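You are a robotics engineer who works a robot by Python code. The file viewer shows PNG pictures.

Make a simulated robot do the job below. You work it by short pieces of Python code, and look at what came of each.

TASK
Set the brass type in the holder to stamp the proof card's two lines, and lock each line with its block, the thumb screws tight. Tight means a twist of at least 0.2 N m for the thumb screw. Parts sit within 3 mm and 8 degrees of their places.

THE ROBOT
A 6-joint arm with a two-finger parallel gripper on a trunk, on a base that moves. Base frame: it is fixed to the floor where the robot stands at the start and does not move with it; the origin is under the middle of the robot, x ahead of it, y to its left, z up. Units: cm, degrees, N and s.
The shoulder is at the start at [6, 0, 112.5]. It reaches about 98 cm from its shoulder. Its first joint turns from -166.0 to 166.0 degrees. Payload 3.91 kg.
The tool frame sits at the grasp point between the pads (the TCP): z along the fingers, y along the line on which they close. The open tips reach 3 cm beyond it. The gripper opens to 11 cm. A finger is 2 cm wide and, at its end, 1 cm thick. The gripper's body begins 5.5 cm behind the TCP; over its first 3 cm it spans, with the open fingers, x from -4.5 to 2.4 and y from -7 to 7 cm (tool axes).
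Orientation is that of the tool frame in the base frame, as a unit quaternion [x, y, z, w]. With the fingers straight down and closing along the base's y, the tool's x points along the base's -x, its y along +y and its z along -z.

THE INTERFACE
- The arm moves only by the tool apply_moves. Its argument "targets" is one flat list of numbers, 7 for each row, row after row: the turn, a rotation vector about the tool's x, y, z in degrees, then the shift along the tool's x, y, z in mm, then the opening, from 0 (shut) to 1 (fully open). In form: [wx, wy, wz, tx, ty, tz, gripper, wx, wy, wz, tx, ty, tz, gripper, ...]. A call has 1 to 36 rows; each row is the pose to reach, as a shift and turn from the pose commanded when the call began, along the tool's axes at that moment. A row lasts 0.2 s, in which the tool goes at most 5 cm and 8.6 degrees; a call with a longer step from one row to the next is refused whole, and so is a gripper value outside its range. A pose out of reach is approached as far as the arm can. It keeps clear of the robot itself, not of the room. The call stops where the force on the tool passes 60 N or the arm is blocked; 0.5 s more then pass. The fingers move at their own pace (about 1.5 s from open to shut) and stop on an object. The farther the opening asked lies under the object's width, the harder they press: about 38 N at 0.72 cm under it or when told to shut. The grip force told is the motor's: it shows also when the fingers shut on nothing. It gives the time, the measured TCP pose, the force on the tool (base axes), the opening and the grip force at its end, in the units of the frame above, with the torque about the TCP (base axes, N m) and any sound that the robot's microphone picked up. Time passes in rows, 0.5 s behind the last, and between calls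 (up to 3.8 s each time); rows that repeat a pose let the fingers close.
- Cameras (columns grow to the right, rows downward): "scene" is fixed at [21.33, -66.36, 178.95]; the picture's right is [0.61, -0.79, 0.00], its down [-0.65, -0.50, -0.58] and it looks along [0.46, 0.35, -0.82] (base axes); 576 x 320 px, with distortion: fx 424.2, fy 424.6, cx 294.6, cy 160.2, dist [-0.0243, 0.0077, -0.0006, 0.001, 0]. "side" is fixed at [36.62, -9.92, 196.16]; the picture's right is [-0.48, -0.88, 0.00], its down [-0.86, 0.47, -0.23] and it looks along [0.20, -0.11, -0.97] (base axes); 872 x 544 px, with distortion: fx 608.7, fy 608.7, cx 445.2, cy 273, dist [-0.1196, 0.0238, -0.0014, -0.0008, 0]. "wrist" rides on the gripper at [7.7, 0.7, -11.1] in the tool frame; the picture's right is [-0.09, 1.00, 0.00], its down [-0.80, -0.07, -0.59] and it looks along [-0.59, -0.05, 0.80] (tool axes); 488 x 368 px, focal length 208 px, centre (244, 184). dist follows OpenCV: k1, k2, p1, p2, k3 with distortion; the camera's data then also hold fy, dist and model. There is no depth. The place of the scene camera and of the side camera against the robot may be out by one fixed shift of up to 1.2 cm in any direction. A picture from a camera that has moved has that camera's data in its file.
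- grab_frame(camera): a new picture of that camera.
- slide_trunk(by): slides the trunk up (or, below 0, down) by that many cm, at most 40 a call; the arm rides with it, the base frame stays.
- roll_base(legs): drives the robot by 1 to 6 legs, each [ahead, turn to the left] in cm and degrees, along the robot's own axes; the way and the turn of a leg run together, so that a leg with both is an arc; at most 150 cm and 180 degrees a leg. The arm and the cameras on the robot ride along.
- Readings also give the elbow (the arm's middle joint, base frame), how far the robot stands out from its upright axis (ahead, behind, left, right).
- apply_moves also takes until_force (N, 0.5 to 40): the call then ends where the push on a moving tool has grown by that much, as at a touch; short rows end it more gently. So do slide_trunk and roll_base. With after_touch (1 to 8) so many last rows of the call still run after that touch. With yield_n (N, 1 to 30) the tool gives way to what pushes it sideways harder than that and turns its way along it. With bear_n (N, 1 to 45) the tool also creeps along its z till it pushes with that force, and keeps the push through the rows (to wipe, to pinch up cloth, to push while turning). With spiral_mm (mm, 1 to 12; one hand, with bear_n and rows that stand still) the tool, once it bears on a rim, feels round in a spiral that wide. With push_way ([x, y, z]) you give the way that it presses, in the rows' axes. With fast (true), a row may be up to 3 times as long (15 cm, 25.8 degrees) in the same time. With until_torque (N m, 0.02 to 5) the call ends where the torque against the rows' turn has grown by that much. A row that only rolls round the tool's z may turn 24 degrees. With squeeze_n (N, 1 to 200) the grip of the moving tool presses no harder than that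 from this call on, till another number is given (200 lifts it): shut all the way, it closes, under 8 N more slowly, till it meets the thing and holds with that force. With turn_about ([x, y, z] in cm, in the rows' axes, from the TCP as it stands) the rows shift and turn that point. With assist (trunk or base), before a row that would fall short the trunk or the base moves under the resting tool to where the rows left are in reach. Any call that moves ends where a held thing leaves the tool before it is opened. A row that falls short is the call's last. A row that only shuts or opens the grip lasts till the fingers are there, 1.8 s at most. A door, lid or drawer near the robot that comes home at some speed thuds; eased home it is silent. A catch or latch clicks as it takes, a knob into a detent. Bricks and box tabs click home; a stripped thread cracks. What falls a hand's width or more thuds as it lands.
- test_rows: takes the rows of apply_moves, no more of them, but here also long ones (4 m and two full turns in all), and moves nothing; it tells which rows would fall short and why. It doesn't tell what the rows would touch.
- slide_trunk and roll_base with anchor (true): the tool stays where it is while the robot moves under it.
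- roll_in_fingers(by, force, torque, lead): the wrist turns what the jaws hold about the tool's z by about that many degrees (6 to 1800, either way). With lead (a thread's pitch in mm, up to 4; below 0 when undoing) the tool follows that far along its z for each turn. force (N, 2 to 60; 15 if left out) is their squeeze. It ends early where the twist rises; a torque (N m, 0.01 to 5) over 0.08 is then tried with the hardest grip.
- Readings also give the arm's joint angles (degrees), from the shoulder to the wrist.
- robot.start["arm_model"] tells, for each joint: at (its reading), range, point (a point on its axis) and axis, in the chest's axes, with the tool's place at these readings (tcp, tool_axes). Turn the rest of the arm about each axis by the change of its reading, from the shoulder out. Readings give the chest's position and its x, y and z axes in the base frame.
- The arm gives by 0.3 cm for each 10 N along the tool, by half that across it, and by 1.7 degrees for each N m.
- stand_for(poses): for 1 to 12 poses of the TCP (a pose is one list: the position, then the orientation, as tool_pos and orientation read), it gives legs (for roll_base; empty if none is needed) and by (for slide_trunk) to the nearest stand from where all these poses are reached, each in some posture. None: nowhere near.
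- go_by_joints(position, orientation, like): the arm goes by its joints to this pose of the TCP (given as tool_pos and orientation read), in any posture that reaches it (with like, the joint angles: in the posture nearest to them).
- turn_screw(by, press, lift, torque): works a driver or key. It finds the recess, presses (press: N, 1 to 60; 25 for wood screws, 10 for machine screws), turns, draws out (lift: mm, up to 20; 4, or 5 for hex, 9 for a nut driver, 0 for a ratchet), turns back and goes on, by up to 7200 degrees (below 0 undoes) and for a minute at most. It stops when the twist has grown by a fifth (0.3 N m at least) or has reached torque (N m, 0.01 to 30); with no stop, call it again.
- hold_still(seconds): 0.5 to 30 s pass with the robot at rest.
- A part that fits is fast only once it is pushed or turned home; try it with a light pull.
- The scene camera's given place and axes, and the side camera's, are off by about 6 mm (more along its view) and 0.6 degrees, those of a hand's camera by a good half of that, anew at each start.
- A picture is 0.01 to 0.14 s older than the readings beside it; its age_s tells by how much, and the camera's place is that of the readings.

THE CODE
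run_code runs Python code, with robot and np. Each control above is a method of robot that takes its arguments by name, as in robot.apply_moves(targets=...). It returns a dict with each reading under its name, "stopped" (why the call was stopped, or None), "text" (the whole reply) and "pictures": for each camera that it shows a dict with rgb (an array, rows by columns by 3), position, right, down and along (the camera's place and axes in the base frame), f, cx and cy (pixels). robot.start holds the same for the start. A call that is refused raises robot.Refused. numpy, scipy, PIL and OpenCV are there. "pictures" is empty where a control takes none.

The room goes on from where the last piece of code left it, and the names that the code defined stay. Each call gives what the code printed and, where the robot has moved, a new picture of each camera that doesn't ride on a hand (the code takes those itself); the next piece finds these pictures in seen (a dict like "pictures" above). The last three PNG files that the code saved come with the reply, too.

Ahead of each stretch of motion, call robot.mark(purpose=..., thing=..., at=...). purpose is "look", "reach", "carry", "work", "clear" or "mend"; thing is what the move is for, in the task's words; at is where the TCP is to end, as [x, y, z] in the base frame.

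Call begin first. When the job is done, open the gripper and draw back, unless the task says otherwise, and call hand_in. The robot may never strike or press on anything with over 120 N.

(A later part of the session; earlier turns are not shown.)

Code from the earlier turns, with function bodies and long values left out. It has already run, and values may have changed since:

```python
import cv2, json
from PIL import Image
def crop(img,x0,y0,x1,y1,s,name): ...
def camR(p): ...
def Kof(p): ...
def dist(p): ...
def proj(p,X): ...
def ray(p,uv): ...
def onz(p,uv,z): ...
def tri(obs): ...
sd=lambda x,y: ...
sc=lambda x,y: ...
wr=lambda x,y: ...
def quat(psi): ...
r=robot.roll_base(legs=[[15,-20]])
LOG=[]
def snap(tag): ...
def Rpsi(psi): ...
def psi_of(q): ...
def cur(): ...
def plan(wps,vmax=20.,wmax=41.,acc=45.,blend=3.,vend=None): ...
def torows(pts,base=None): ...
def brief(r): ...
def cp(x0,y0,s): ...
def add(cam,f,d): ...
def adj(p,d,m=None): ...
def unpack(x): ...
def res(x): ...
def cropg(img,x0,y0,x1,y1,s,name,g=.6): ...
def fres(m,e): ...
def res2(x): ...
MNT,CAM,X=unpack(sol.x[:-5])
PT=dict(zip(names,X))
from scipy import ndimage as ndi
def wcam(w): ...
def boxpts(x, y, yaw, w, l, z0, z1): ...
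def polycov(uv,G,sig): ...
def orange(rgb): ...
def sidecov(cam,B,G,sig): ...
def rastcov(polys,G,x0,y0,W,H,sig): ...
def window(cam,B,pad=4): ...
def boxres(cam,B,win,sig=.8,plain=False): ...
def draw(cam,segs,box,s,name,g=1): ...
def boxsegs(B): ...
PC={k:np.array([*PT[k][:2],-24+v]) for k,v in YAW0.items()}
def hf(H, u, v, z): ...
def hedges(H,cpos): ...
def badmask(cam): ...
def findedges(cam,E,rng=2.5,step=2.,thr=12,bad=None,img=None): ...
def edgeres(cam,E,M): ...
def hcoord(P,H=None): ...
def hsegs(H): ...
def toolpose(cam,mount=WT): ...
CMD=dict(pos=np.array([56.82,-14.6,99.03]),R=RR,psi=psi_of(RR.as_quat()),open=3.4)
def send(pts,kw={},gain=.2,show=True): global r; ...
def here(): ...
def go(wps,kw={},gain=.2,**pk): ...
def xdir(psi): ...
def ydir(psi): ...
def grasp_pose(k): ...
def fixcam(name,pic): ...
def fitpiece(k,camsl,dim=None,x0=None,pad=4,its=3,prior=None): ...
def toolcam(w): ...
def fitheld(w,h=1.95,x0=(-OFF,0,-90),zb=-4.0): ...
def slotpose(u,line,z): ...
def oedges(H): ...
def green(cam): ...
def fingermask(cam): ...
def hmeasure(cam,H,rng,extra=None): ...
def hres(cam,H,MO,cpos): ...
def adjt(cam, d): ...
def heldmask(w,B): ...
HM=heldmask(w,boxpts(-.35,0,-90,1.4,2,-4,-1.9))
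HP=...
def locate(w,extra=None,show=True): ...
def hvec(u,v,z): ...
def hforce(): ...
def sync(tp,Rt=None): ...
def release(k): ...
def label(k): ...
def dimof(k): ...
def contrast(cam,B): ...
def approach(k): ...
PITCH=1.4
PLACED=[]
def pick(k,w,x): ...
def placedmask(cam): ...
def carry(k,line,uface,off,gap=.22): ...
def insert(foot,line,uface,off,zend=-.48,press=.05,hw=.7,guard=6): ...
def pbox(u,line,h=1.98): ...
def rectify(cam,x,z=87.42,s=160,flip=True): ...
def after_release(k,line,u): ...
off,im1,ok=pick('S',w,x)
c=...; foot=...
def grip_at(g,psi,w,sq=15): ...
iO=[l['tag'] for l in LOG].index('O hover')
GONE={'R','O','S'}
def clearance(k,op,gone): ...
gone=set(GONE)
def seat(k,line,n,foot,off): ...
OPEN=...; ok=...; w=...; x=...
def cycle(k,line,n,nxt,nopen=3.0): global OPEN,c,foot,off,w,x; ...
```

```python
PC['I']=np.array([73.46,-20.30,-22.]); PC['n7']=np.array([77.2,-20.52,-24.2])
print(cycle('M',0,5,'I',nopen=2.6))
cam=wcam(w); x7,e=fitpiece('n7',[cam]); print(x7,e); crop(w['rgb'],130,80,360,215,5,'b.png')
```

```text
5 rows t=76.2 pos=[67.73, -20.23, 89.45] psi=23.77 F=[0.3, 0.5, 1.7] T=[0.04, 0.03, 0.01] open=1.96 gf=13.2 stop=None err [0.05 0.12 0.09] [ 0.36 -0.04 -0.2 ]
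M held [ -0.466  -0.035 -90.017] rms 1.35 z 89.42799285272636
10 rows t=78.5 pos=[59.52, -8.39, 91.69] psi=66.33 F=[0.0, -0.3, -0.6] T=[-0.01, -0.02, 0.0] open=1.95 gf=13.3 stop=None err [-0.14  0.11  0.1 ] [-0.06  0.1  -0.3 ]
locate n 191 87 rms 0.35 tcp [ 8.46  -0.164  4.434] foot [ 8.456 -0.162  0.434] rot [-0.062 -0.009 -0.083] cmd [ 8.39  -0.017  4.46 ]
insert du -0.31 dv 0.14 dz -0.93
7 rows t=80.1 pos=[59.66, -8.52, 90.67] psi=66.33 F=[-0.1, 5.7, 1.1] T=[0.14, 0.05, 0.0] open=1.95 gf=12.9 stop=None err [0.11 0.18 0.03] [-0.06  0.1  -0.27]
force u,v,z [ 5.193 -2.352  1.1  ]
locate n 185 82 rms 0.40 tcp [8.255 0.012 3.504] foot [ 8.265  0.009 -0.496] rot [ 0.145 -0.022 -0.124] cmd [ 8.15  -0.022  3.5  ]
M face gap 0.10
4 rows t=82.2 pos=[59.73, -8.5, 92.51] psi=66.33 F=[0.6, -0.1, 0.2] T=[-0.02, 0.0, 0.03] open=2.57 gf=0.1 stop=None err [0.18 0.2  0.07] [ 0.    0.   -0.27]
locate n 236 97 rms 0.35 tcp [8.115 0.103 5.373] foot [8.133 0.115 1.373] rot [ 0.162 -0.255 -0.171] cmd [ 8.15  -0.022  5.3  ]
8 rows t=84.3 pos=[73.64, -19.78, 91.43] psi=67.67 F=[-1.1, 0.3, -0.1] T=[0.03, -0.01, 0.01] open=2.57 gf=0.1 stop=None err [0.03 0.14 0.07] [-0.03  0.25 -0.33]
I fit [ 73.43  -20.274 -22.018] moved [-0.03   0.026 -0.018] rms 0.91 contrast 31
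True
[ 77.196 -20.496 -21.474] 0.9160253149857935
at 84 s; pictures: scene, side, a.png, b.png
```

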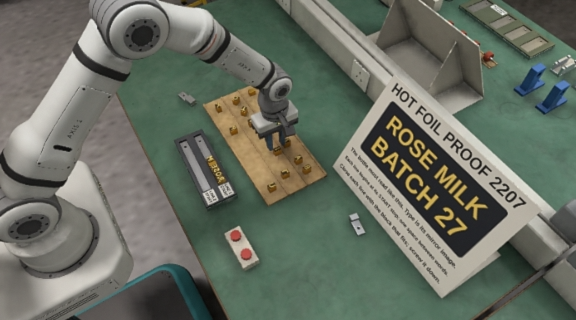

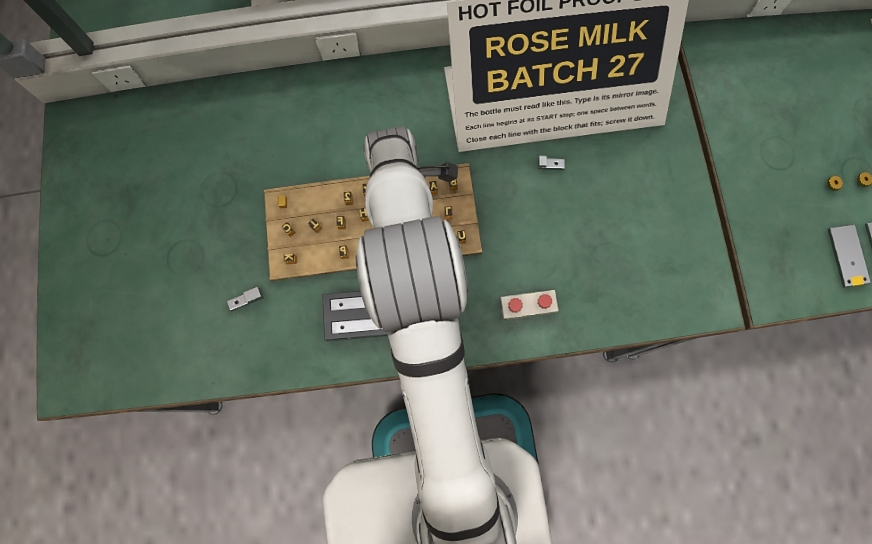

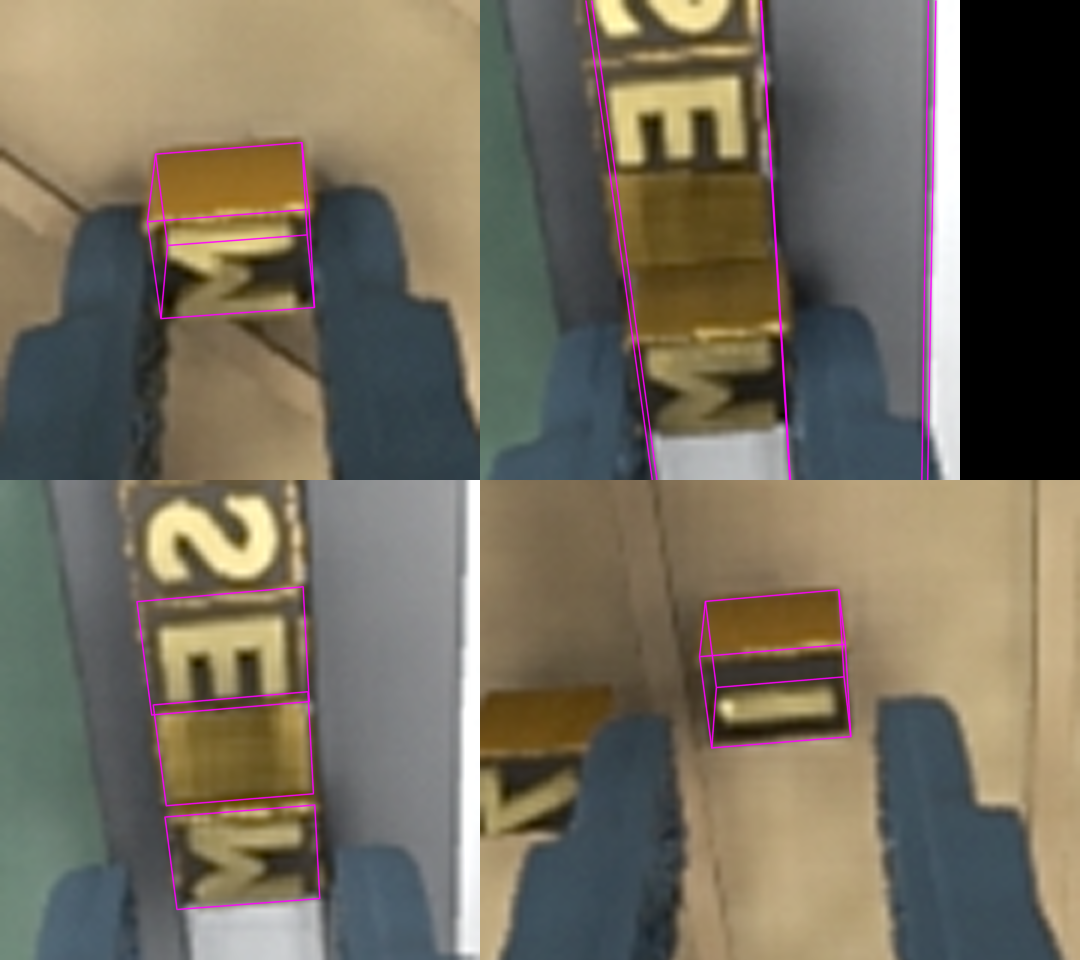

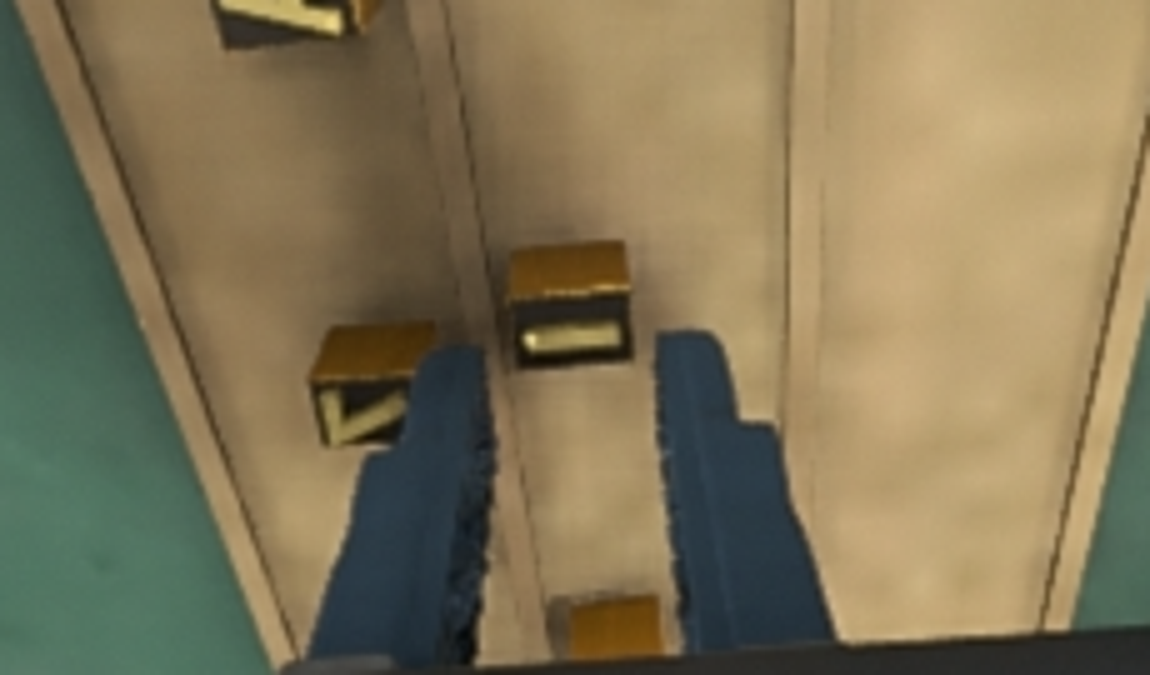

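```python
def seat(k,line,n,foot,off):
    foot=foot+[0,.01,0]; insert(foot,line,PITCH*n,off,zend=-.50,press=-.01)
    w=snap(k+' seated'); c,tp,Rt=locate(w,HM|placedmask(wcam(w))); f=hcoord(tp+Rt.apply([0,0,4.]))
    if r['stopped']: CMD.update(pos=np.array(tp),R=Rpsi(HP[2]+90),psi=HP[2]+90)
    print(k,'face gap %.2f'%(f[0]-off-.7-PITCH*n))
    return f[2]<-.27 and abs(f[0]-off-.7-PITCH*n)<.2
print(cycle('I',0,6,'L',nopen=3.0))
```

```text
5 rows t=86.3 pos=[73.51, -19.81, 89.41] psi=68.14 F=[0.4, 0.2, -0.6] T=[0.0, -0.03, -0.03] open=1.94 gf=13.6 stop=None err [-0.03  0.18  0.05] [0.1  0.06 0.16]
I held [ -0.357  -0.035 -89.995] rms 0.96 z 89.35879260309919
9 rows t=88.6 pos=[60.18, -7.27, 91.63] psi=66.49 F=[1.0, -0.3, -0.5] T=[0.0, 0.05, -0.01] open=1.94 gf=13.2 stop=None err [0.01 0.04 0.04] [-0.03 -0.16 -0.15]
locate n 133 82 rms 0.31 tcp [ 9.583 -0.02   4.395] foot [ 9.606 -0.011  0.395] rot [ 0.249 -0.254 -0.044] cmd [ 9.681 -0.001  4.454]
insert du -0.14 dv -0.01 dz -0.89
7 rows t=90.1 pos=[60.1, -7.22, 90.73] psi=66.49 F=[-0.9, 1.7, 0.6] T=[0.01, 0.02, -0.02] open=1.94 gf=13.0 stop=None err [0.05 0.29 0.09] [ 0.    0.   -0.13]
force u,v,z [ 1.204 -1.5    0.6  ]
locate n 125 80 rms 0.28 tcp [ 9.601 -0.003  3.522] foot [ 9.622  0.    -0.478] rot [ 0.259 -0.164 -0.027] cmd [ 9.444 -0.029  3.5  ]
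I face gap 0.17
4 rows t=91.5 pos=[60.04, -7.3, 92.52] psi=66.49 F=[0.3, -0.2, 0.6] T=[-0.03, 0.02, -0.02] open=3.02 gf=0.0 stop=None err [-0.01  0.21  0.08] [-0.03 -0.16 -0.13]
locate n 158 97 rms 0.31 tcp [ 9.621 -0.01   5.328] foot [9.645 0.009 1.328] rot [ 0.209 -0.397 -0.037] cmd [ 9.444 -0.029  5.3  ]
26 rows t=97.1 pos=[68.54, -27.45, 91.37] psi=-114.34 F=[0.5, -0.2, -0.8] T=[0.02, 0.0, 0.0] open=3.02 gf=0.2 stop=None err [ 0.01 -0.    0.01] [0.13 0.22 0.25]
L fit [ 68.565 -27.171 153.772] moved [-0.139 -0.094 -1.643] rms 1.24 contrast 43
True
at 97 s; pictures: scene, side, a.png
```

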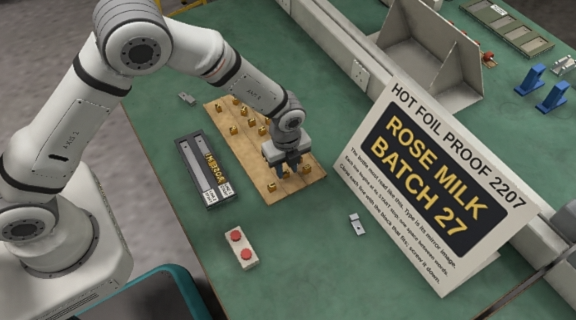

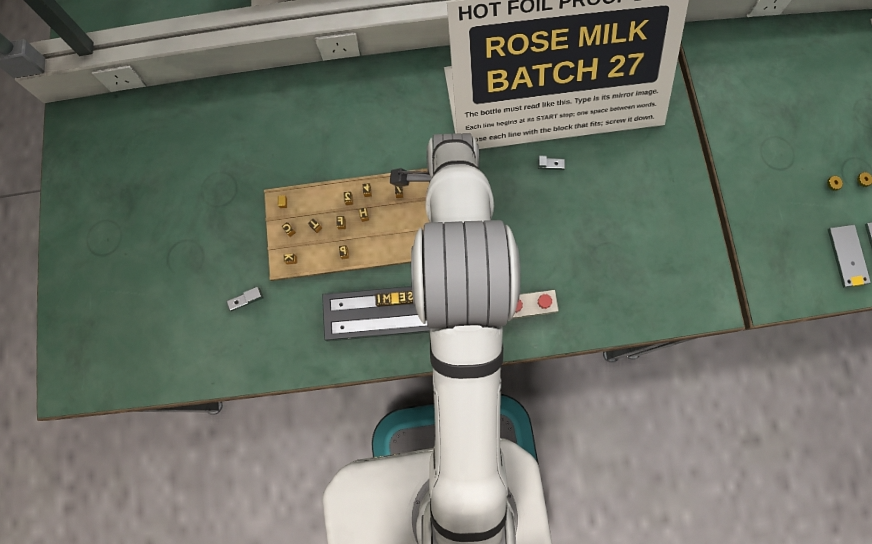

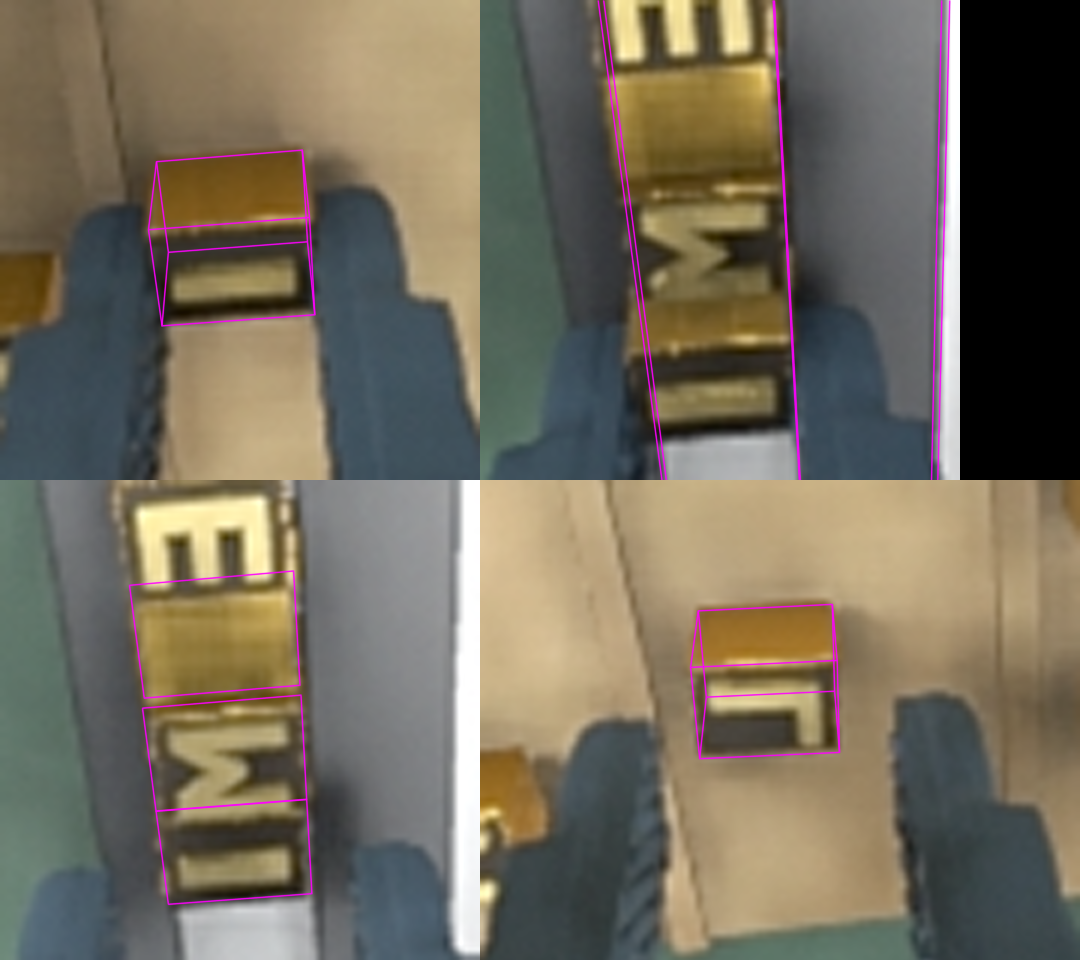

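```python
def strip(cam,u0,u1,line,s=40,hv=.8):
    a,b=np.meshgrid(np.arange(u0,u1,1/s),np.arange(-hv,hv,1/s)-HP[6]*line)
    P=hf(HP,0,0,1.45)+a.reshape(-1,1)*hvec(1,0,0)+b.reshape(-1,1)*hvec(0,1,0)
    uv=proj(cam,P).reshape(*a.shape,2).astype(np.float32); g=np.log(cam['rgb'][...,1].astype(np.float32)+10)
    return cv2.remap(g,uv[...,0],uv[...,1],cv2.INTER_LINEAR,borderMode=cv2.BORDER_REPLICATE)
def ureg(cam,ref,line,uend):
    u0=max(.3,uend-4.3); T=strip(ref,u0,uend,line,hv=.75); I=strip(cam,u0-.4,uend+.4,line,hv=.85)
    m=cv2.matchTemplate(I,T,cv2.TM_CCOEFF_NORMED); j,i=np.unravel_index(m.argmax(),m.shape); i=min(max(i,1),m.shape[1]-2)
    d=(m[j,i-1]-m[j,i+1])/(2*(m[j,i-1]-2*m[j,i]+m[j,i+1])); return (i+d)/40-.4,m.max()
locate0=locate; REF={}
def locate(w,extra=None,show=True):
    c,tp,Rt=locate0(w,extra,show=False); note=''
    line=0 if hcoord(tp)[1]>-2.1 else 1
    if line in REF and 7.5<hcoord(tp)[0]:
        ref,uend=REF[line]; du,q=ureg(c,ref,line,uend); note='ureg %.2f q %.2f'%(du,q)
        if q>.6: c=adj(c,np.r_[-du*hvec(1,0,0),0,0,0]); tp=tp-du*hvec(1,0,0)
    if show: print('locate tcp',hcoord(tp),'foot',hcoord(tp+Rt.apply([0,0,4.])),'cmd',hcoord(CMD['pos']),note)
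    w['cam']=c
    if w['tag'].endswith('left'): REF[line]=(c,max(u for k,l,u in PLACED if l==line)-.75)
    return c,tp,Rt
tags=[l['tag'] for l in LOG]; PL=list(PLACED)
for t,n in(('sp2 left',5),('M place',5),('M seated',5),('M left',6),('I place',6),('I seated',6),('I left',7)):
    PLACED=PL[:n]; ww=LOG[tags.index(t)]; print(t,end=' '); c,tp,Rt=locate(ww,placedmask(wcam(ww))|(HM&(not t.endswith('left'))))
PLACED=PL
Image.fromarray(draw(c,[pbox(uu,l,1.62 if kk.startswith('sp') else 1.98)[[4,5,6,7,4]] for kk,l,uu in PLACED],(190,0,300,165),7,None,g=.7)).save('a.png')
dfix=hcoord(tp)[0]-9.621; print(dfix); CMD['pos']=CMD['pos']+dfix*hvec(1,0,0)
```

```text
sp2 left locate tcp [6.646 0.036 5.322] foot [6.689 0.029 1.322] cmd [-5.495 15.663  4.223] 
M place locate tcp [ 8.432 -0.164  4.434] foot [ 8.428 -0.162  0.434] cmd [-5.495 15.663  4.223] ureg 0.03 q 0.92
M seated locate tcp [8.239 0.012 3.504] foot [ 8.249  0.009 -0.496] cmd [-5.495 15.663  4.223] ureg 0.02 q 0.91
M left locate tcp [8.093 0.103 5.373] foot [8.11  0.115 1.373] cmd [-5.495 15.663  4.223] ureg 0.02 q 0.93
I place locate tcp [ 9.601 -0.02   4.395] foot [ 9.624 -0.011  0.395] cmd [-5.495 15.663  4.223] ureg -0.02 q 0.89
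I seated locate tcp [ 9.566 -0.003  3.522] foot [ 9.587  0.    -0.478] cmd [-5.495 15.663  4.223] ureg 0.03 q 0.88
I left locate tcp [ 9.482 -0.01   5.328] foot [9.506 0.009 1.328] cmd [-5.495 15.663  4.223] ureg 0.14 q 0.91
-0.13929224233430126
at 97 s; pictures: a.png
```

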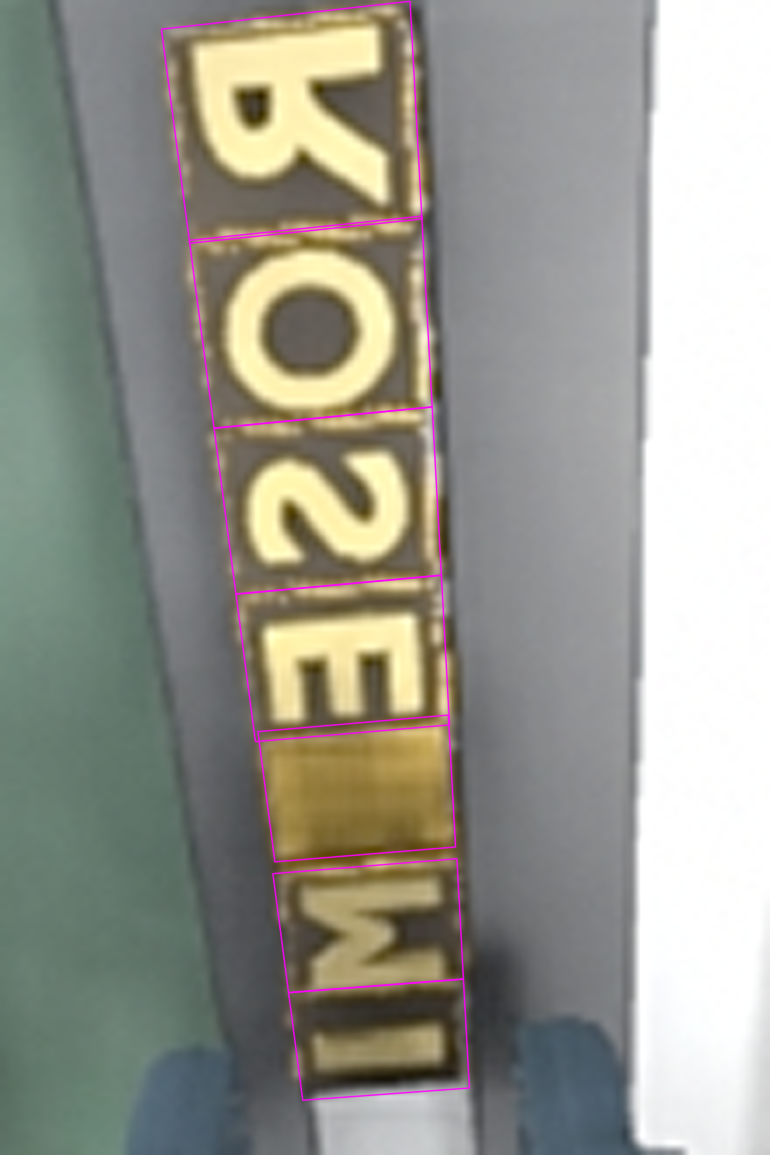

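```python
print(cycle('L',0,7,'K',nopen=3.0)); print(r['joint angles'])
```

```text
5 rows t=99.4 pos=[68.43, -27.31, 89.2] psi=-115.99 F=[-0.4, 0.8, -0.5] T=[-0.01, 0.01, 0.01] open=1.92 gf=13.1 stop=None err [ 0.1   0.21 -0.16] [-0.29 -0.18  0.24]
L held [ -0.267  -0.034 -89.721] rms 1.29 z 89.27995025432575
27 rows t=105.3 pos=[60.78, -5.85, 91.6] psi=66.33 F=[0.3, 0.6, -1.0] T=[0.02, -0.03, 0.0] open=1.92 gf=12.7 stop=None err [0.09 0.26 0.01] [-0.32  0.07 -0.3 ]
locate tcp [11.083 -0.058  4.337] foot [11.082 -0.051  0.337] cmd [11.014 -0.002  4.451] ureg 0.09 q 0.77
insert du -0.31 dv 0.03 dz -0.84
7 rows t=107.3 pos=[60.74, -6.16, 90.7] psi=66.33 F=[-0.5, 5.0, 0.6] T=[0.16, 0.0, -0.02] open=1.92 gf=12.7 stop=stopped in row 7: the force on the tool changed by as much as was asked; the commanded pose now lies on the row's line, as far along as the tool got err [0.16 0.13 0.06] [ 0.    0.   -0.27]
force u,v,z [ 4.392 -2.442  0.6  ]
locate tcp [10.895  0.015  3.628] foot [10.914  0.017 -0.372] cmd [10.958  0.065  3.562] ureg -0.02 q 0.79
L face gap 0.15
4 rows t=109.1 pos=[60.65, -6.26, 92.74] psi=66.33 F=[-0.1, 0.3, 0.5] T=[0.01, 0.01, 0.0] open=3.01 gf=0.0 stop=None err [-0.02 -0.06  0.17] [ 0.   0.  -0.3]
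locate tcp [10.654  0.039  5.525] foot [10.669  0.045  1.525] cmd [10.895  0.015  5.428] ureg 0.10 q 0.83
14 rows t=112.4 pos=[74.45, 3.59, 91.35] psi=152.23 F=[0.3, -0.3, 0.2] T=[0.01, 0.01, -0.01] open=3.01 gf=0.1 stop=None err [ 0.06  0.13 -0.01] [ 0.11 -0.03  0.09]
K fit [74.734  3.217 66.044] moved [-0.017 -0.055  3.902] rms 1.13 contrast 34
True
[-27.3, 41.8, 0.0, 102.7, 0.3, 35.4, -144.8]
at 112 s; pictures: scene, side, a.png
```

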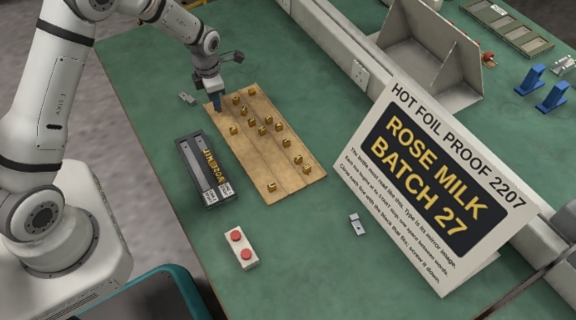

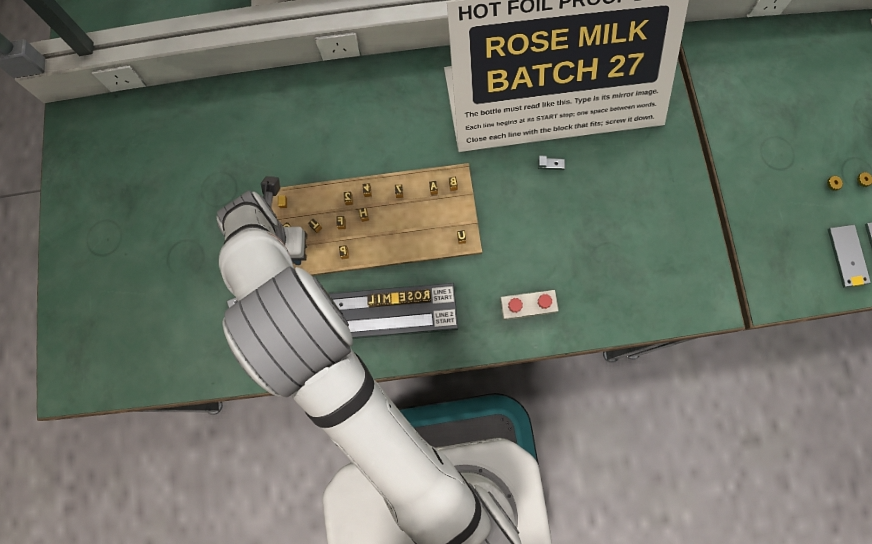

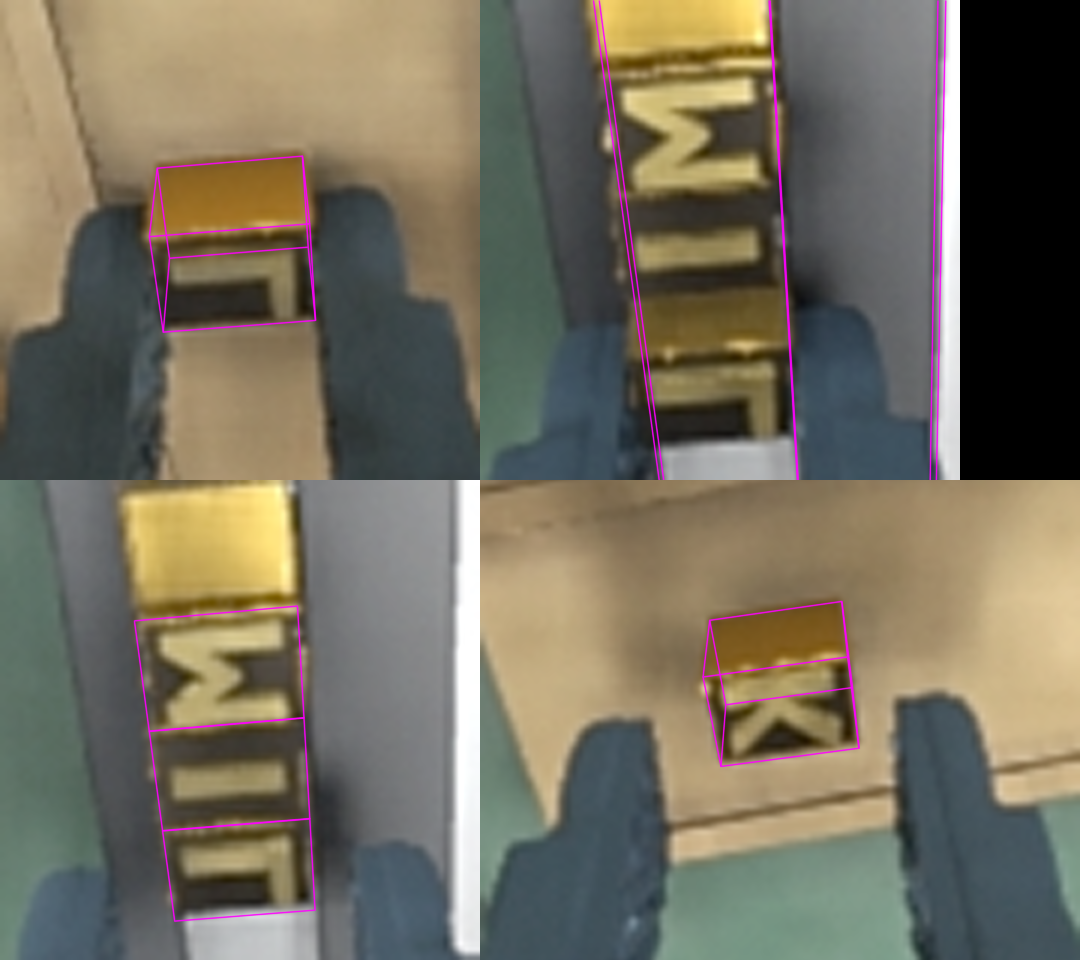

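```python
PRESS=-.05
def seat(k,line,n,foot,off):
    foot=foot+[0,.01,0]; insert(foot,line,PITCH*n,off,zend=-.52,press=PRESS)
    w=snap(k+' seated'); c,tp,Rt=locate(w,HM|placedmask(wcam(w))); f=hcoord(tp+Rt.apply([0,0,4.]))
    if r['stopped']: CMD.update(pos=np.array(tp)+hvec(-.1,0,-.05),R=Rpsi(HP[2]+90),psi=HP[2]+90)
    print(k,'face gap %.2f'%(f[0]-off-.7-PITCH*n))
    return f[2]<-.27 and abs(f[0]-off-.7-PITCH*n)<.22
print(cycle('K',0,8,'B',nopen=3.0))
```

```text
5 rows t=114.7 pos=[74.4, 3.47, 89.27] psi=156.21 F=[-0.6, 0.1, 1.1] T=[0.05, 0.01, -0.01] open=1.96 gf=13.6 stop=None err [ 0.12  0.04 -0.09] [0.25 0.06 0.17]
K held [ -0.316  -0.037 -89.387] rms 1.35 z 89.17394573782417
15 rows t=118.2 pos=[61.45, -4.58, 91.59] psi=66.74 F=[0.5, 0.7, 0.4] T=[0.0, -0.02, 0.02] open=1.96 gf=13.3 stop=None err [0.18 0.2  0.  ] [-0.1  -0.06  0.11]
locate tcp [12.451 -0.017  4.426] foot [12.461 -0.007  0.426] cmd [12.462  0.009  4.45 ] ureg 0.10 q 0.95
insert du -0.19 dv -0.01 dz -0.95
7 rows t=119.7 pos=[61.33, -4.67, 90.67] psi=66.74 F=[0.5, 3.9, 0.9] T=[0.08, 0.03, -0.02] open=1.96 gf=13.4 stop=None err [0.16 0.26 0.05] [ 0.16 -0.03  0.1 ]
force u,v,z [ 3.778 -1.088  0.9  ]
locate tcp [12.325  0.003  3.527] foot [12.346  0.009 -0.473] cmd [12.257 -0.029  3.48 ] ureg 0.07 q 0.94
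K face gap 0.13
4 rows t=121.4 pos=[61.24, -4.81, 92.39] psi=66.74 F=[0.5, 0.0, -0.4] T=[0.01, 0.03, -0.03] open=3.05 gf=0.1 stop=None err [ 0.07  0.12 -0.03] [ 0.16 -0.03  0.1 ]
locate tcp [12.243 -0.102  5.17 ] foot [12.26 -0.1   1.17] cmd [12.257 -0.029  5.28 ] ureg 0.09 q 0.95
11 rows t=124.0 pos=[73.91, -29.73, 91.5] psi=70.78 F=[-0.2, -0.2, 0.1] T=[0.02, -0.02, -0.01] open=3.05 gf=0.0 stop=None err [0.23 0.18 0.14] [-0.23  0.12 -0.45]
B fit [ 73.618 -30.167 -18.397] moved [0.068 0.133 0.367] rms 0.85 contrast 35
True
at 124 s; pictures: scene, side, a.png
```

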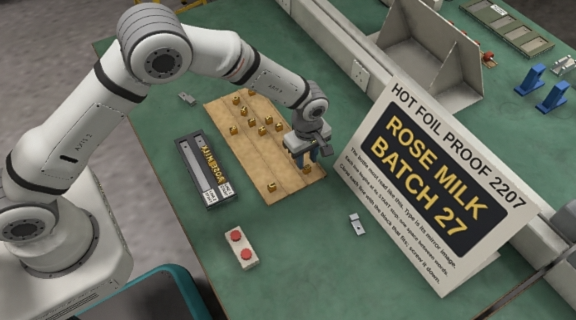

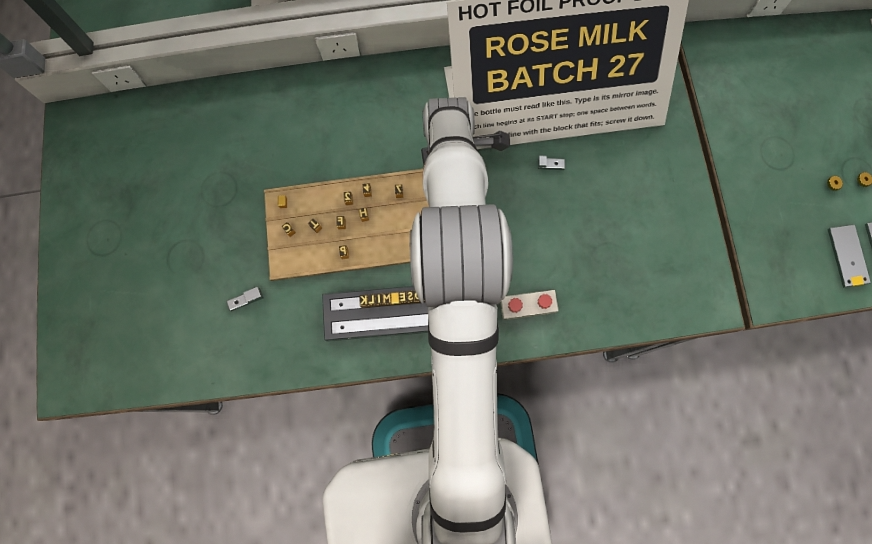

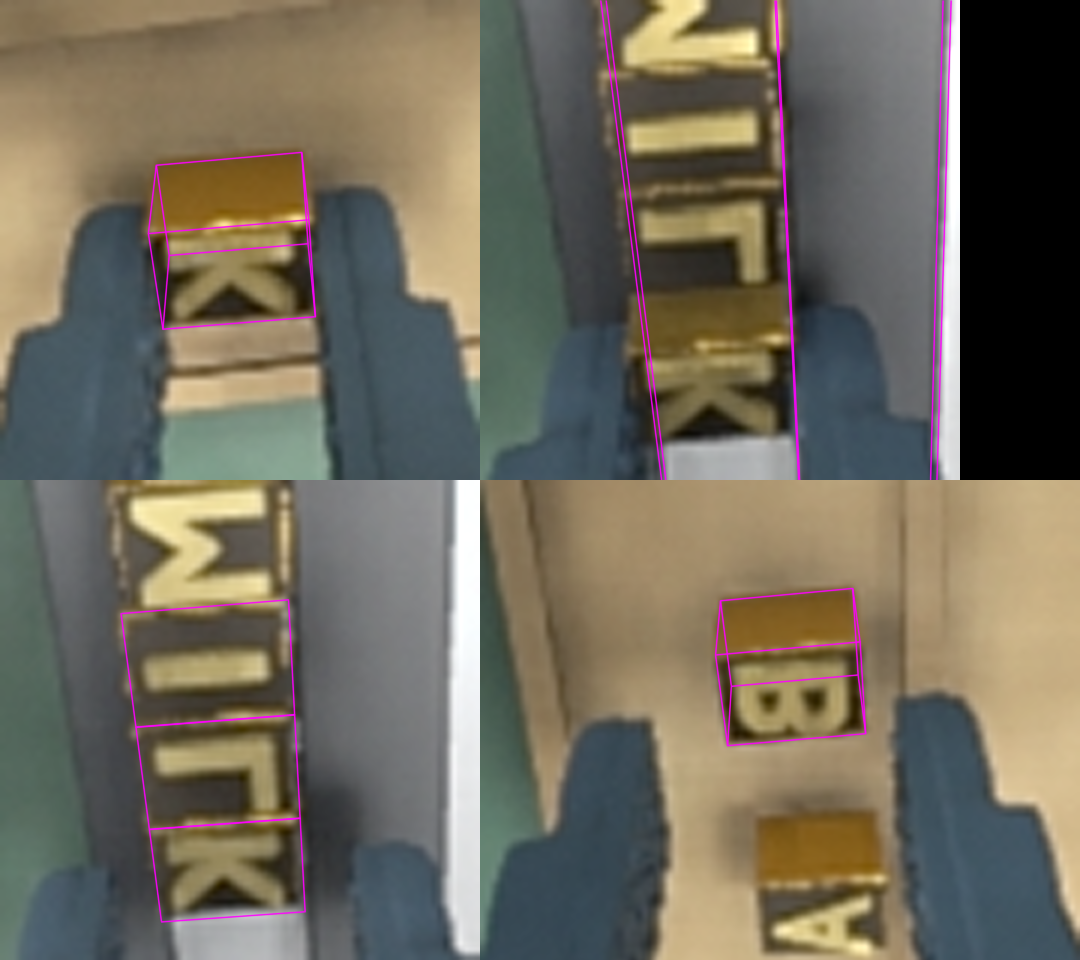

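```python
PRESS=-.02
print(cycle('B',1,0,'A',nopen=3.0))
```

```text
5 rows t=126.3 pos=[73.54, -29.85, 89.41] psi=71.36 F=[-0.4, -0.6, 0.2] T=[0.01, 0.03, 0.03] open=1.92 gf=14.0 stop=None err [0.08 0.03 0.05] [ 0.07 -0.09 -0.25]
B held [ -0.331  -0.029 -90.047] rms 0.91 z 89.53991582657866
11 rows t=128.8 pos=[53.07, -13.14, 91.74] psi=66.84 F=[0.6, 0.5, -0.1] T=[0.04, 0.0, 0.0] open=1.91 gf=13.6 stop=None err [0.09 0.24 0.15] [ 0.22 -0.13  0.2 ]
locate tcp [ 1.244 -4.226  4.466] foot [ 1.264 -4.229  0.466] cmd [ 1.277 -4.201  4.465] 
insert du -0.21 dv 0.01 dz -0.99
7 rows t=130.4 pos=[52.95, -13.43, 90.72] psi=66.84 F=[-0.4, 2.2, -0.5] T=[0.06, 0.01, -0.05] open=1.91 gf=14.3 stop=None err [0.08 0.14 0.1 ] [ 0.32 -0.07  0.18]
force u,v,z [ 1.861 -1.24  -0.5  ]
locate tcp [ 1.074 -4.183  3.536] foot [ 1.101 -4.19  -0.464] cmd [ 1.032 -4.217  3.48 ] 
B face gap 0.07
4 rows t=131.8 pos=[52.95, -13.44, 92.55] psi=66.74 F=[0.7, -0.5, -0.7] T=[-0.03, 0.02, 0.0] open=3.02 gf=0.1 stop=None err [0.08 0.13 0.13] [-0.16 -0.38  0.09]
locate tcp [ 1.042 -4.231  5.316] foot [ 1.045 -4.209  1.316] cmd [ 1.032 -4.217  5.28 ] 
10 rows t=134.4 pos=[74.95, -26.18, 91.4] psi=70.78 F=[-0.6, -0.1, 0.0] T=[0.01, -0.02, 0.01] open=3.02 gf=0.0 stop=None err [0.21 0.05 0.04] [-0.11  0.35  0.08]
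A fit [ 74.634 -26.706 -20.928] moved [ 0.029 -0.084 -1.631] rms 1.00 contrast 35
True
at 134 s; pictures: scene, side, a.png
```

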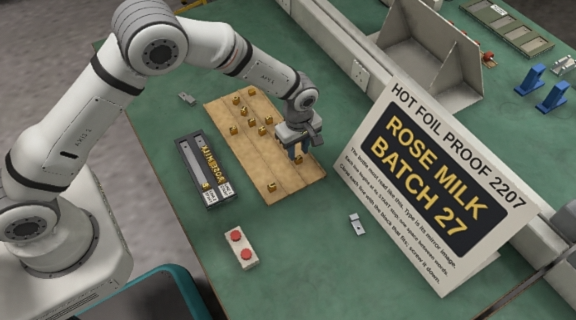

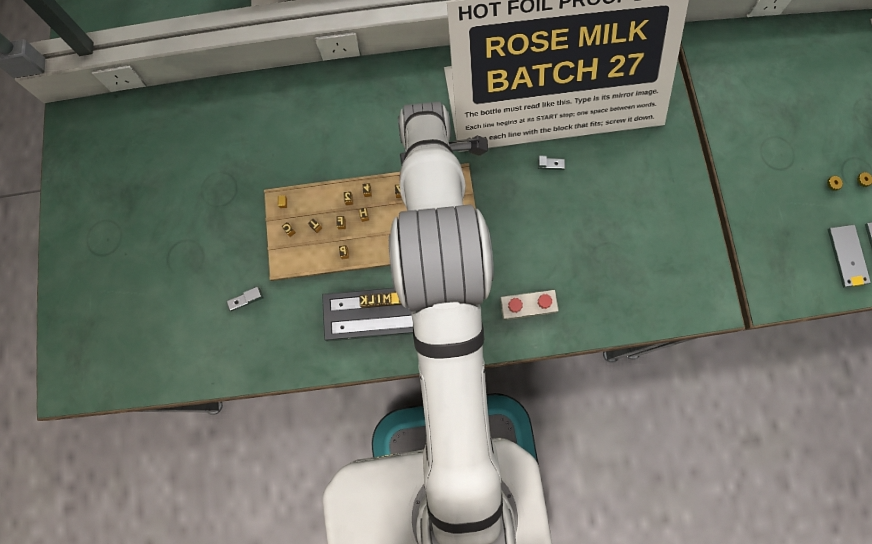

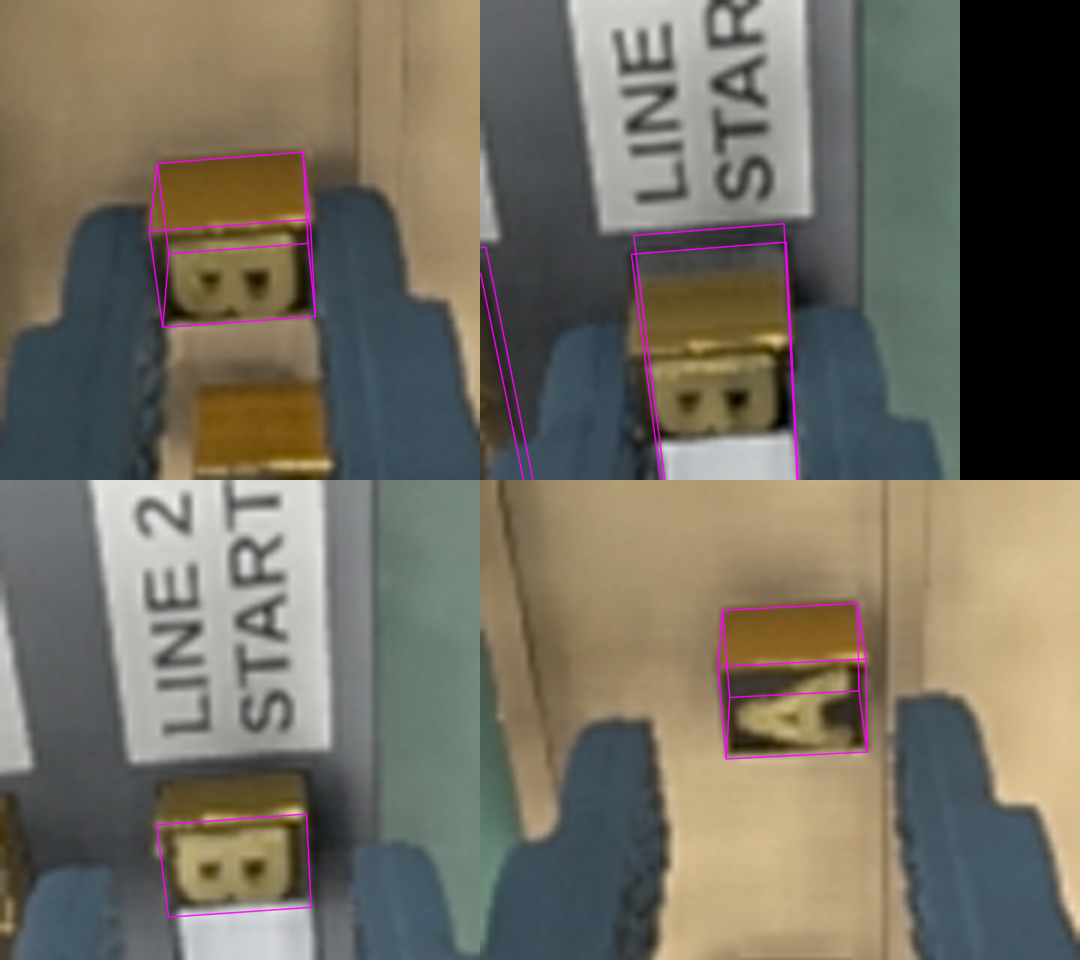

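```python
xT,e=fitpiece('T',[wcam(LOG[iO])],x0=[78.7,-3.45,-158]); print(xT,e,PC['T'])
PC['T'][2]=xT[2]
print(cycle('A',1,1,'T',nopen=3.0))
```

```text
[  78.797   -3.506 -160.092] 1.0207666984413108 [  78.582   -3.878 -157.895]
5 rows t=136.5 pos=[74.53, -26.24, 89.36] psi=69.13 F=[0.2, 0.4, -0.2] T=[-0.01, -0.01, -0.03] open=1.95 gf=12.7 stop=None err [ 0.02 -0.05  0.  ] [0.12 0.22 0.06]
A held [ -0.263  -0.03  -90.052] rms 1.14 z 89.4125068743262
11 rows t=139.2 pos=[53.4, -11.99, 91.69] psi=66.59 F=[0.3, 0.0, -0.8] T=[0.02, 0.0, 0.02] open=1.95 gf=13.3 stop=None err [-0.1   0.17  0.1 ] [ 0.09 -0.35 -0.05]
locate tcp [ 2.577 -4.196  4.412] foot [ 2.589 -4.178  0.412] cmd [ 2.594 -4.216  4.46 ] 
insert du -0.21 dv -0.04 dz -0.93
7 rows t=140.8 pos=[53.57, -12.22, 90.74] psi=66.59 F=[0.7, 4.6, 0.8] T=[0.1, -0.03, -0.03] open=1.95 gf=13.7 stop=None err [0.19 0.12 0.12] [ 0.25  0.03 -0.04]
force u,v,z [ 4.5   -1.182  0.8  ]
locate tcp [ 2.408 -4.191  3.581] foot [ 2.43  -4.193 -0.419] cmd [ 2.372 -4.238  3.48 ] 
A face gap 0.07
4 rows t=142.7 pos=[53.32, -12.26, 92.51] psi=66.59 F=[-0.2, 0.5, 0.1] T=[0.0, 0.01, 0.03] open=3.02 gf=0.0 stop=None err [-0.06  0.08  0.09] [ 0.25  0.03 -0.04]
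locate tcp [ 2.35  -4.186  5.338] foot [ 2.364 -4.197  1.338] cmd [ 2.372 -4.238  5.28 ] 
20 rows t=147.0 pos=[78.84, -4.26, 91.28] psi=-70.05 F=[0.1, 0.5, -0.3] T=[0.03, 0.0, -0.03] open=3.02 gf=0.1 stop=None err [ 0.12  0.   -0.08] [0.   0.   0.04]
T fit [  78.722   -3.96  -160.987] moved [ 0.14  -0.082 -0.895] rms 1.15 contrast 39
True
at 147 s; pictures: scene, side, a.png
```

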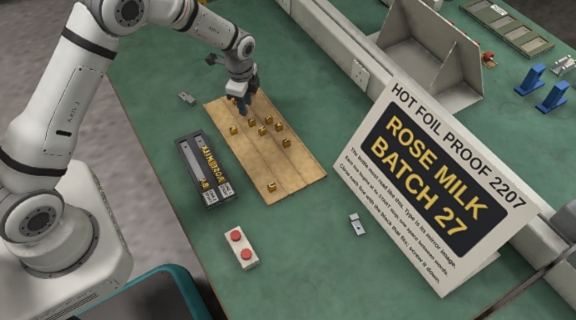

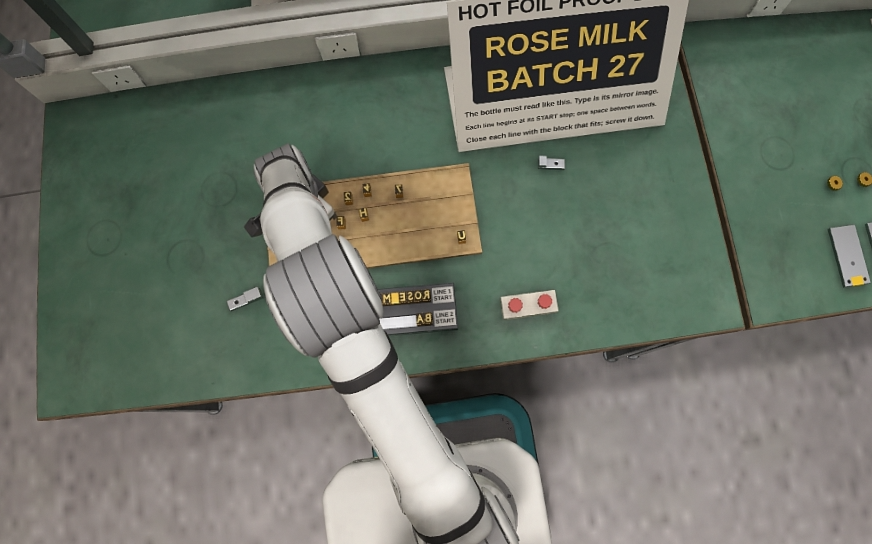

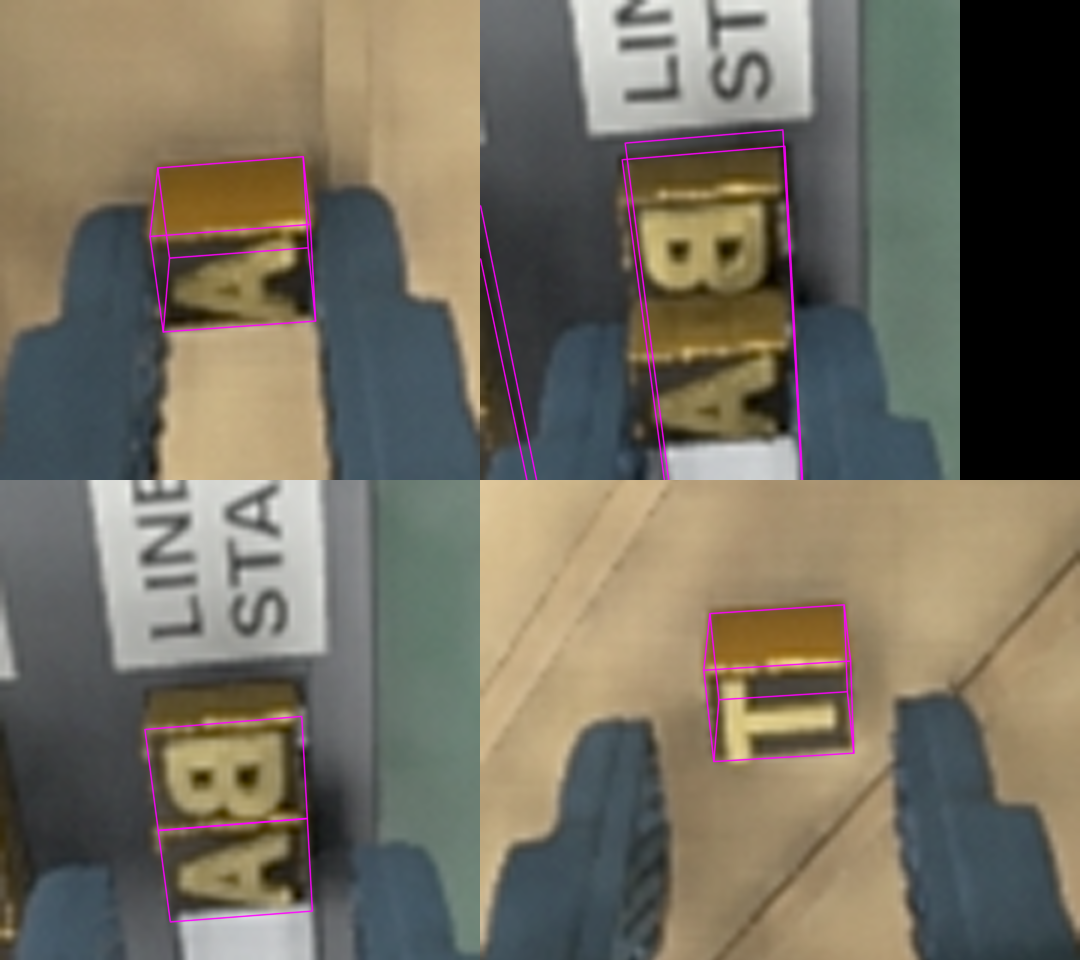

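```python
OFF=.44; PRESS=-.04
print(cycle('T',1,2,'C',nopen=3.0))
tags=[l['tag'] for l in LOG]; ims=[]
for t in['S hover','S grip','R hover2','R grip','sp2 hover','I hover']:
    cam=wcam(LOG[tags.index(t)]); uv=proj(cam,[*PC['H'][:2],87.4])[0]
    if not(15<uv[0]<470 and 15<uv[1]<200): continue
    xh,e=fitpiece('H',[cam],x0=[76.18,-12.6,-16.3]); im=rectify(cam,xh); g=im[...,1].astype(float)
    col=g[:,145:175].mean(1); st=(g[:,85:105].mean(1)+g[:,215:235].mean(1))/2
    def ext(p,lo,hi):
        th=(np.percentile(p[lo:hi],95)+np.percentile(p[lo:hi],5))/2; l,n=ndi.label(p>th); i=np.nonzero(l==l[192])[0]; return i.min(),i.max()
    a=ext(col,110,270); b=ext(st,45,340); print(t,uv.round(),xh,'bar',a,'stem',b,'bar above middle by',(sum(b)-sum(a))/2/160); ims.append(im)
Image.fromarray(np.hstack(ims)).save('b.png')
```

```text
5 rows t=149.3 pos=[78.81, -4.19, 89.51] psi=-70.88 F=[-0.3, 0.5, 1.0] T=[-0.01, -0.02, -0.01] open=1.94 gf=13.9 stop=None err [0.01 0.11 0.15] [0.   0.   0.11]
T held [ -0.307  -0.026 -89.746] rms 1.18 z 89.41712267745785
21 rows t=153.9 pos=[54.28, -10.75, 91.74] psi=66.33 F=[0.6, -0.4, 0.1] T=[0.03, 0.03, -0.01] open=1.94 gf=13.8 stop=None err [0.2  0.08 0.15] [-0.03 -0.16 -0.3 ]
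locate tcp [ 3.982 -4.137  4.477] foot [ 4.011 -4.131  0.477] cmd [ 4.042 -4.185  4.465] 
insert du -0.16 dv -0.09 dz -1.00
7 rows t=156.1 pos=[53.94, -10.87, 90.52] psi=66.33 F=[0.6, 0.3, 0.2] T=[0.01, 0.01, -0.01] open=1.94 gf=12.8 stop=stopped in row 7: the force on the tool changed by as much as was asked; the commanded pose now lies on the row's line, as far along as the tool got err [-0.03  0.14 -0.1 ] [ 0.06 -0.1  -0.27]
force u,v,z [0.513 0.432 0.2  ]
locate tcp [ 3.865 -4.27   3.508] foot [ 3.89  -4.265 -0.491] cmd [ 3.937 -4.31   3.382] 
T face gap 0.08
4 rows t=157.5 pos=[54.07, -10.83, 92.61] psi=66.59 F=[1.2, 1.0, 0.0] T=[-0.02, 0.03, 0.0] open=3.03 gf=0.1 stop=None err [0.16 0.21 0.21] [ 0.03 -0.25 -0.05]
locate tcp [ 3.836 -4.26   5.391] foot [ 3.856 -4.248  1.391] cmd [ 3.765 -4.27   5.258] 
11 rows t=160.0 pos=[80.38, 1.78, 91.47] psi=102.50 F=[-0.1, -0.1, 0.4] T=[0.02, 0.01, 0.0] open=3.03 gf=0.0 stop=None err [0.25 0.09 0.11] [ 0.25 -0.05 -0.12]
C fit [80.291  1.228 10.085] moved [ 0.06  -0.029 -2.538] rms 1.04 contrast 31
True
S hover [324.  46.] [ 76.045 -12.944 -16.251] bar (np.int64(161), np.int64(212)) stem (np.int64(64), np.int64(307)) bar above middle by -0.00625
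S grip [340.  26.] [ 75.926 -13.101 -16.335] bar (np.int64(160), np.int64(207)) stem (np.int64(63), np.int64(307)) bar above middle by 0.009375
R hover2 [144. 143.] [ 76.195 -12.512 -14.6  ] bar (np.int64(152), np.int64(206)) stem (np.int64(60), np.int64(302)) bar above middle by 0.0125
R grip [133. 150.] [ 76.288 -12.44  -15.036] bar (np.int64(148), np.int64(198)) stem (np.int64(48), np.int64(293)) bar above middle by -0.015625
at 160 s; pictures: scene, side, a.png, b.png
```

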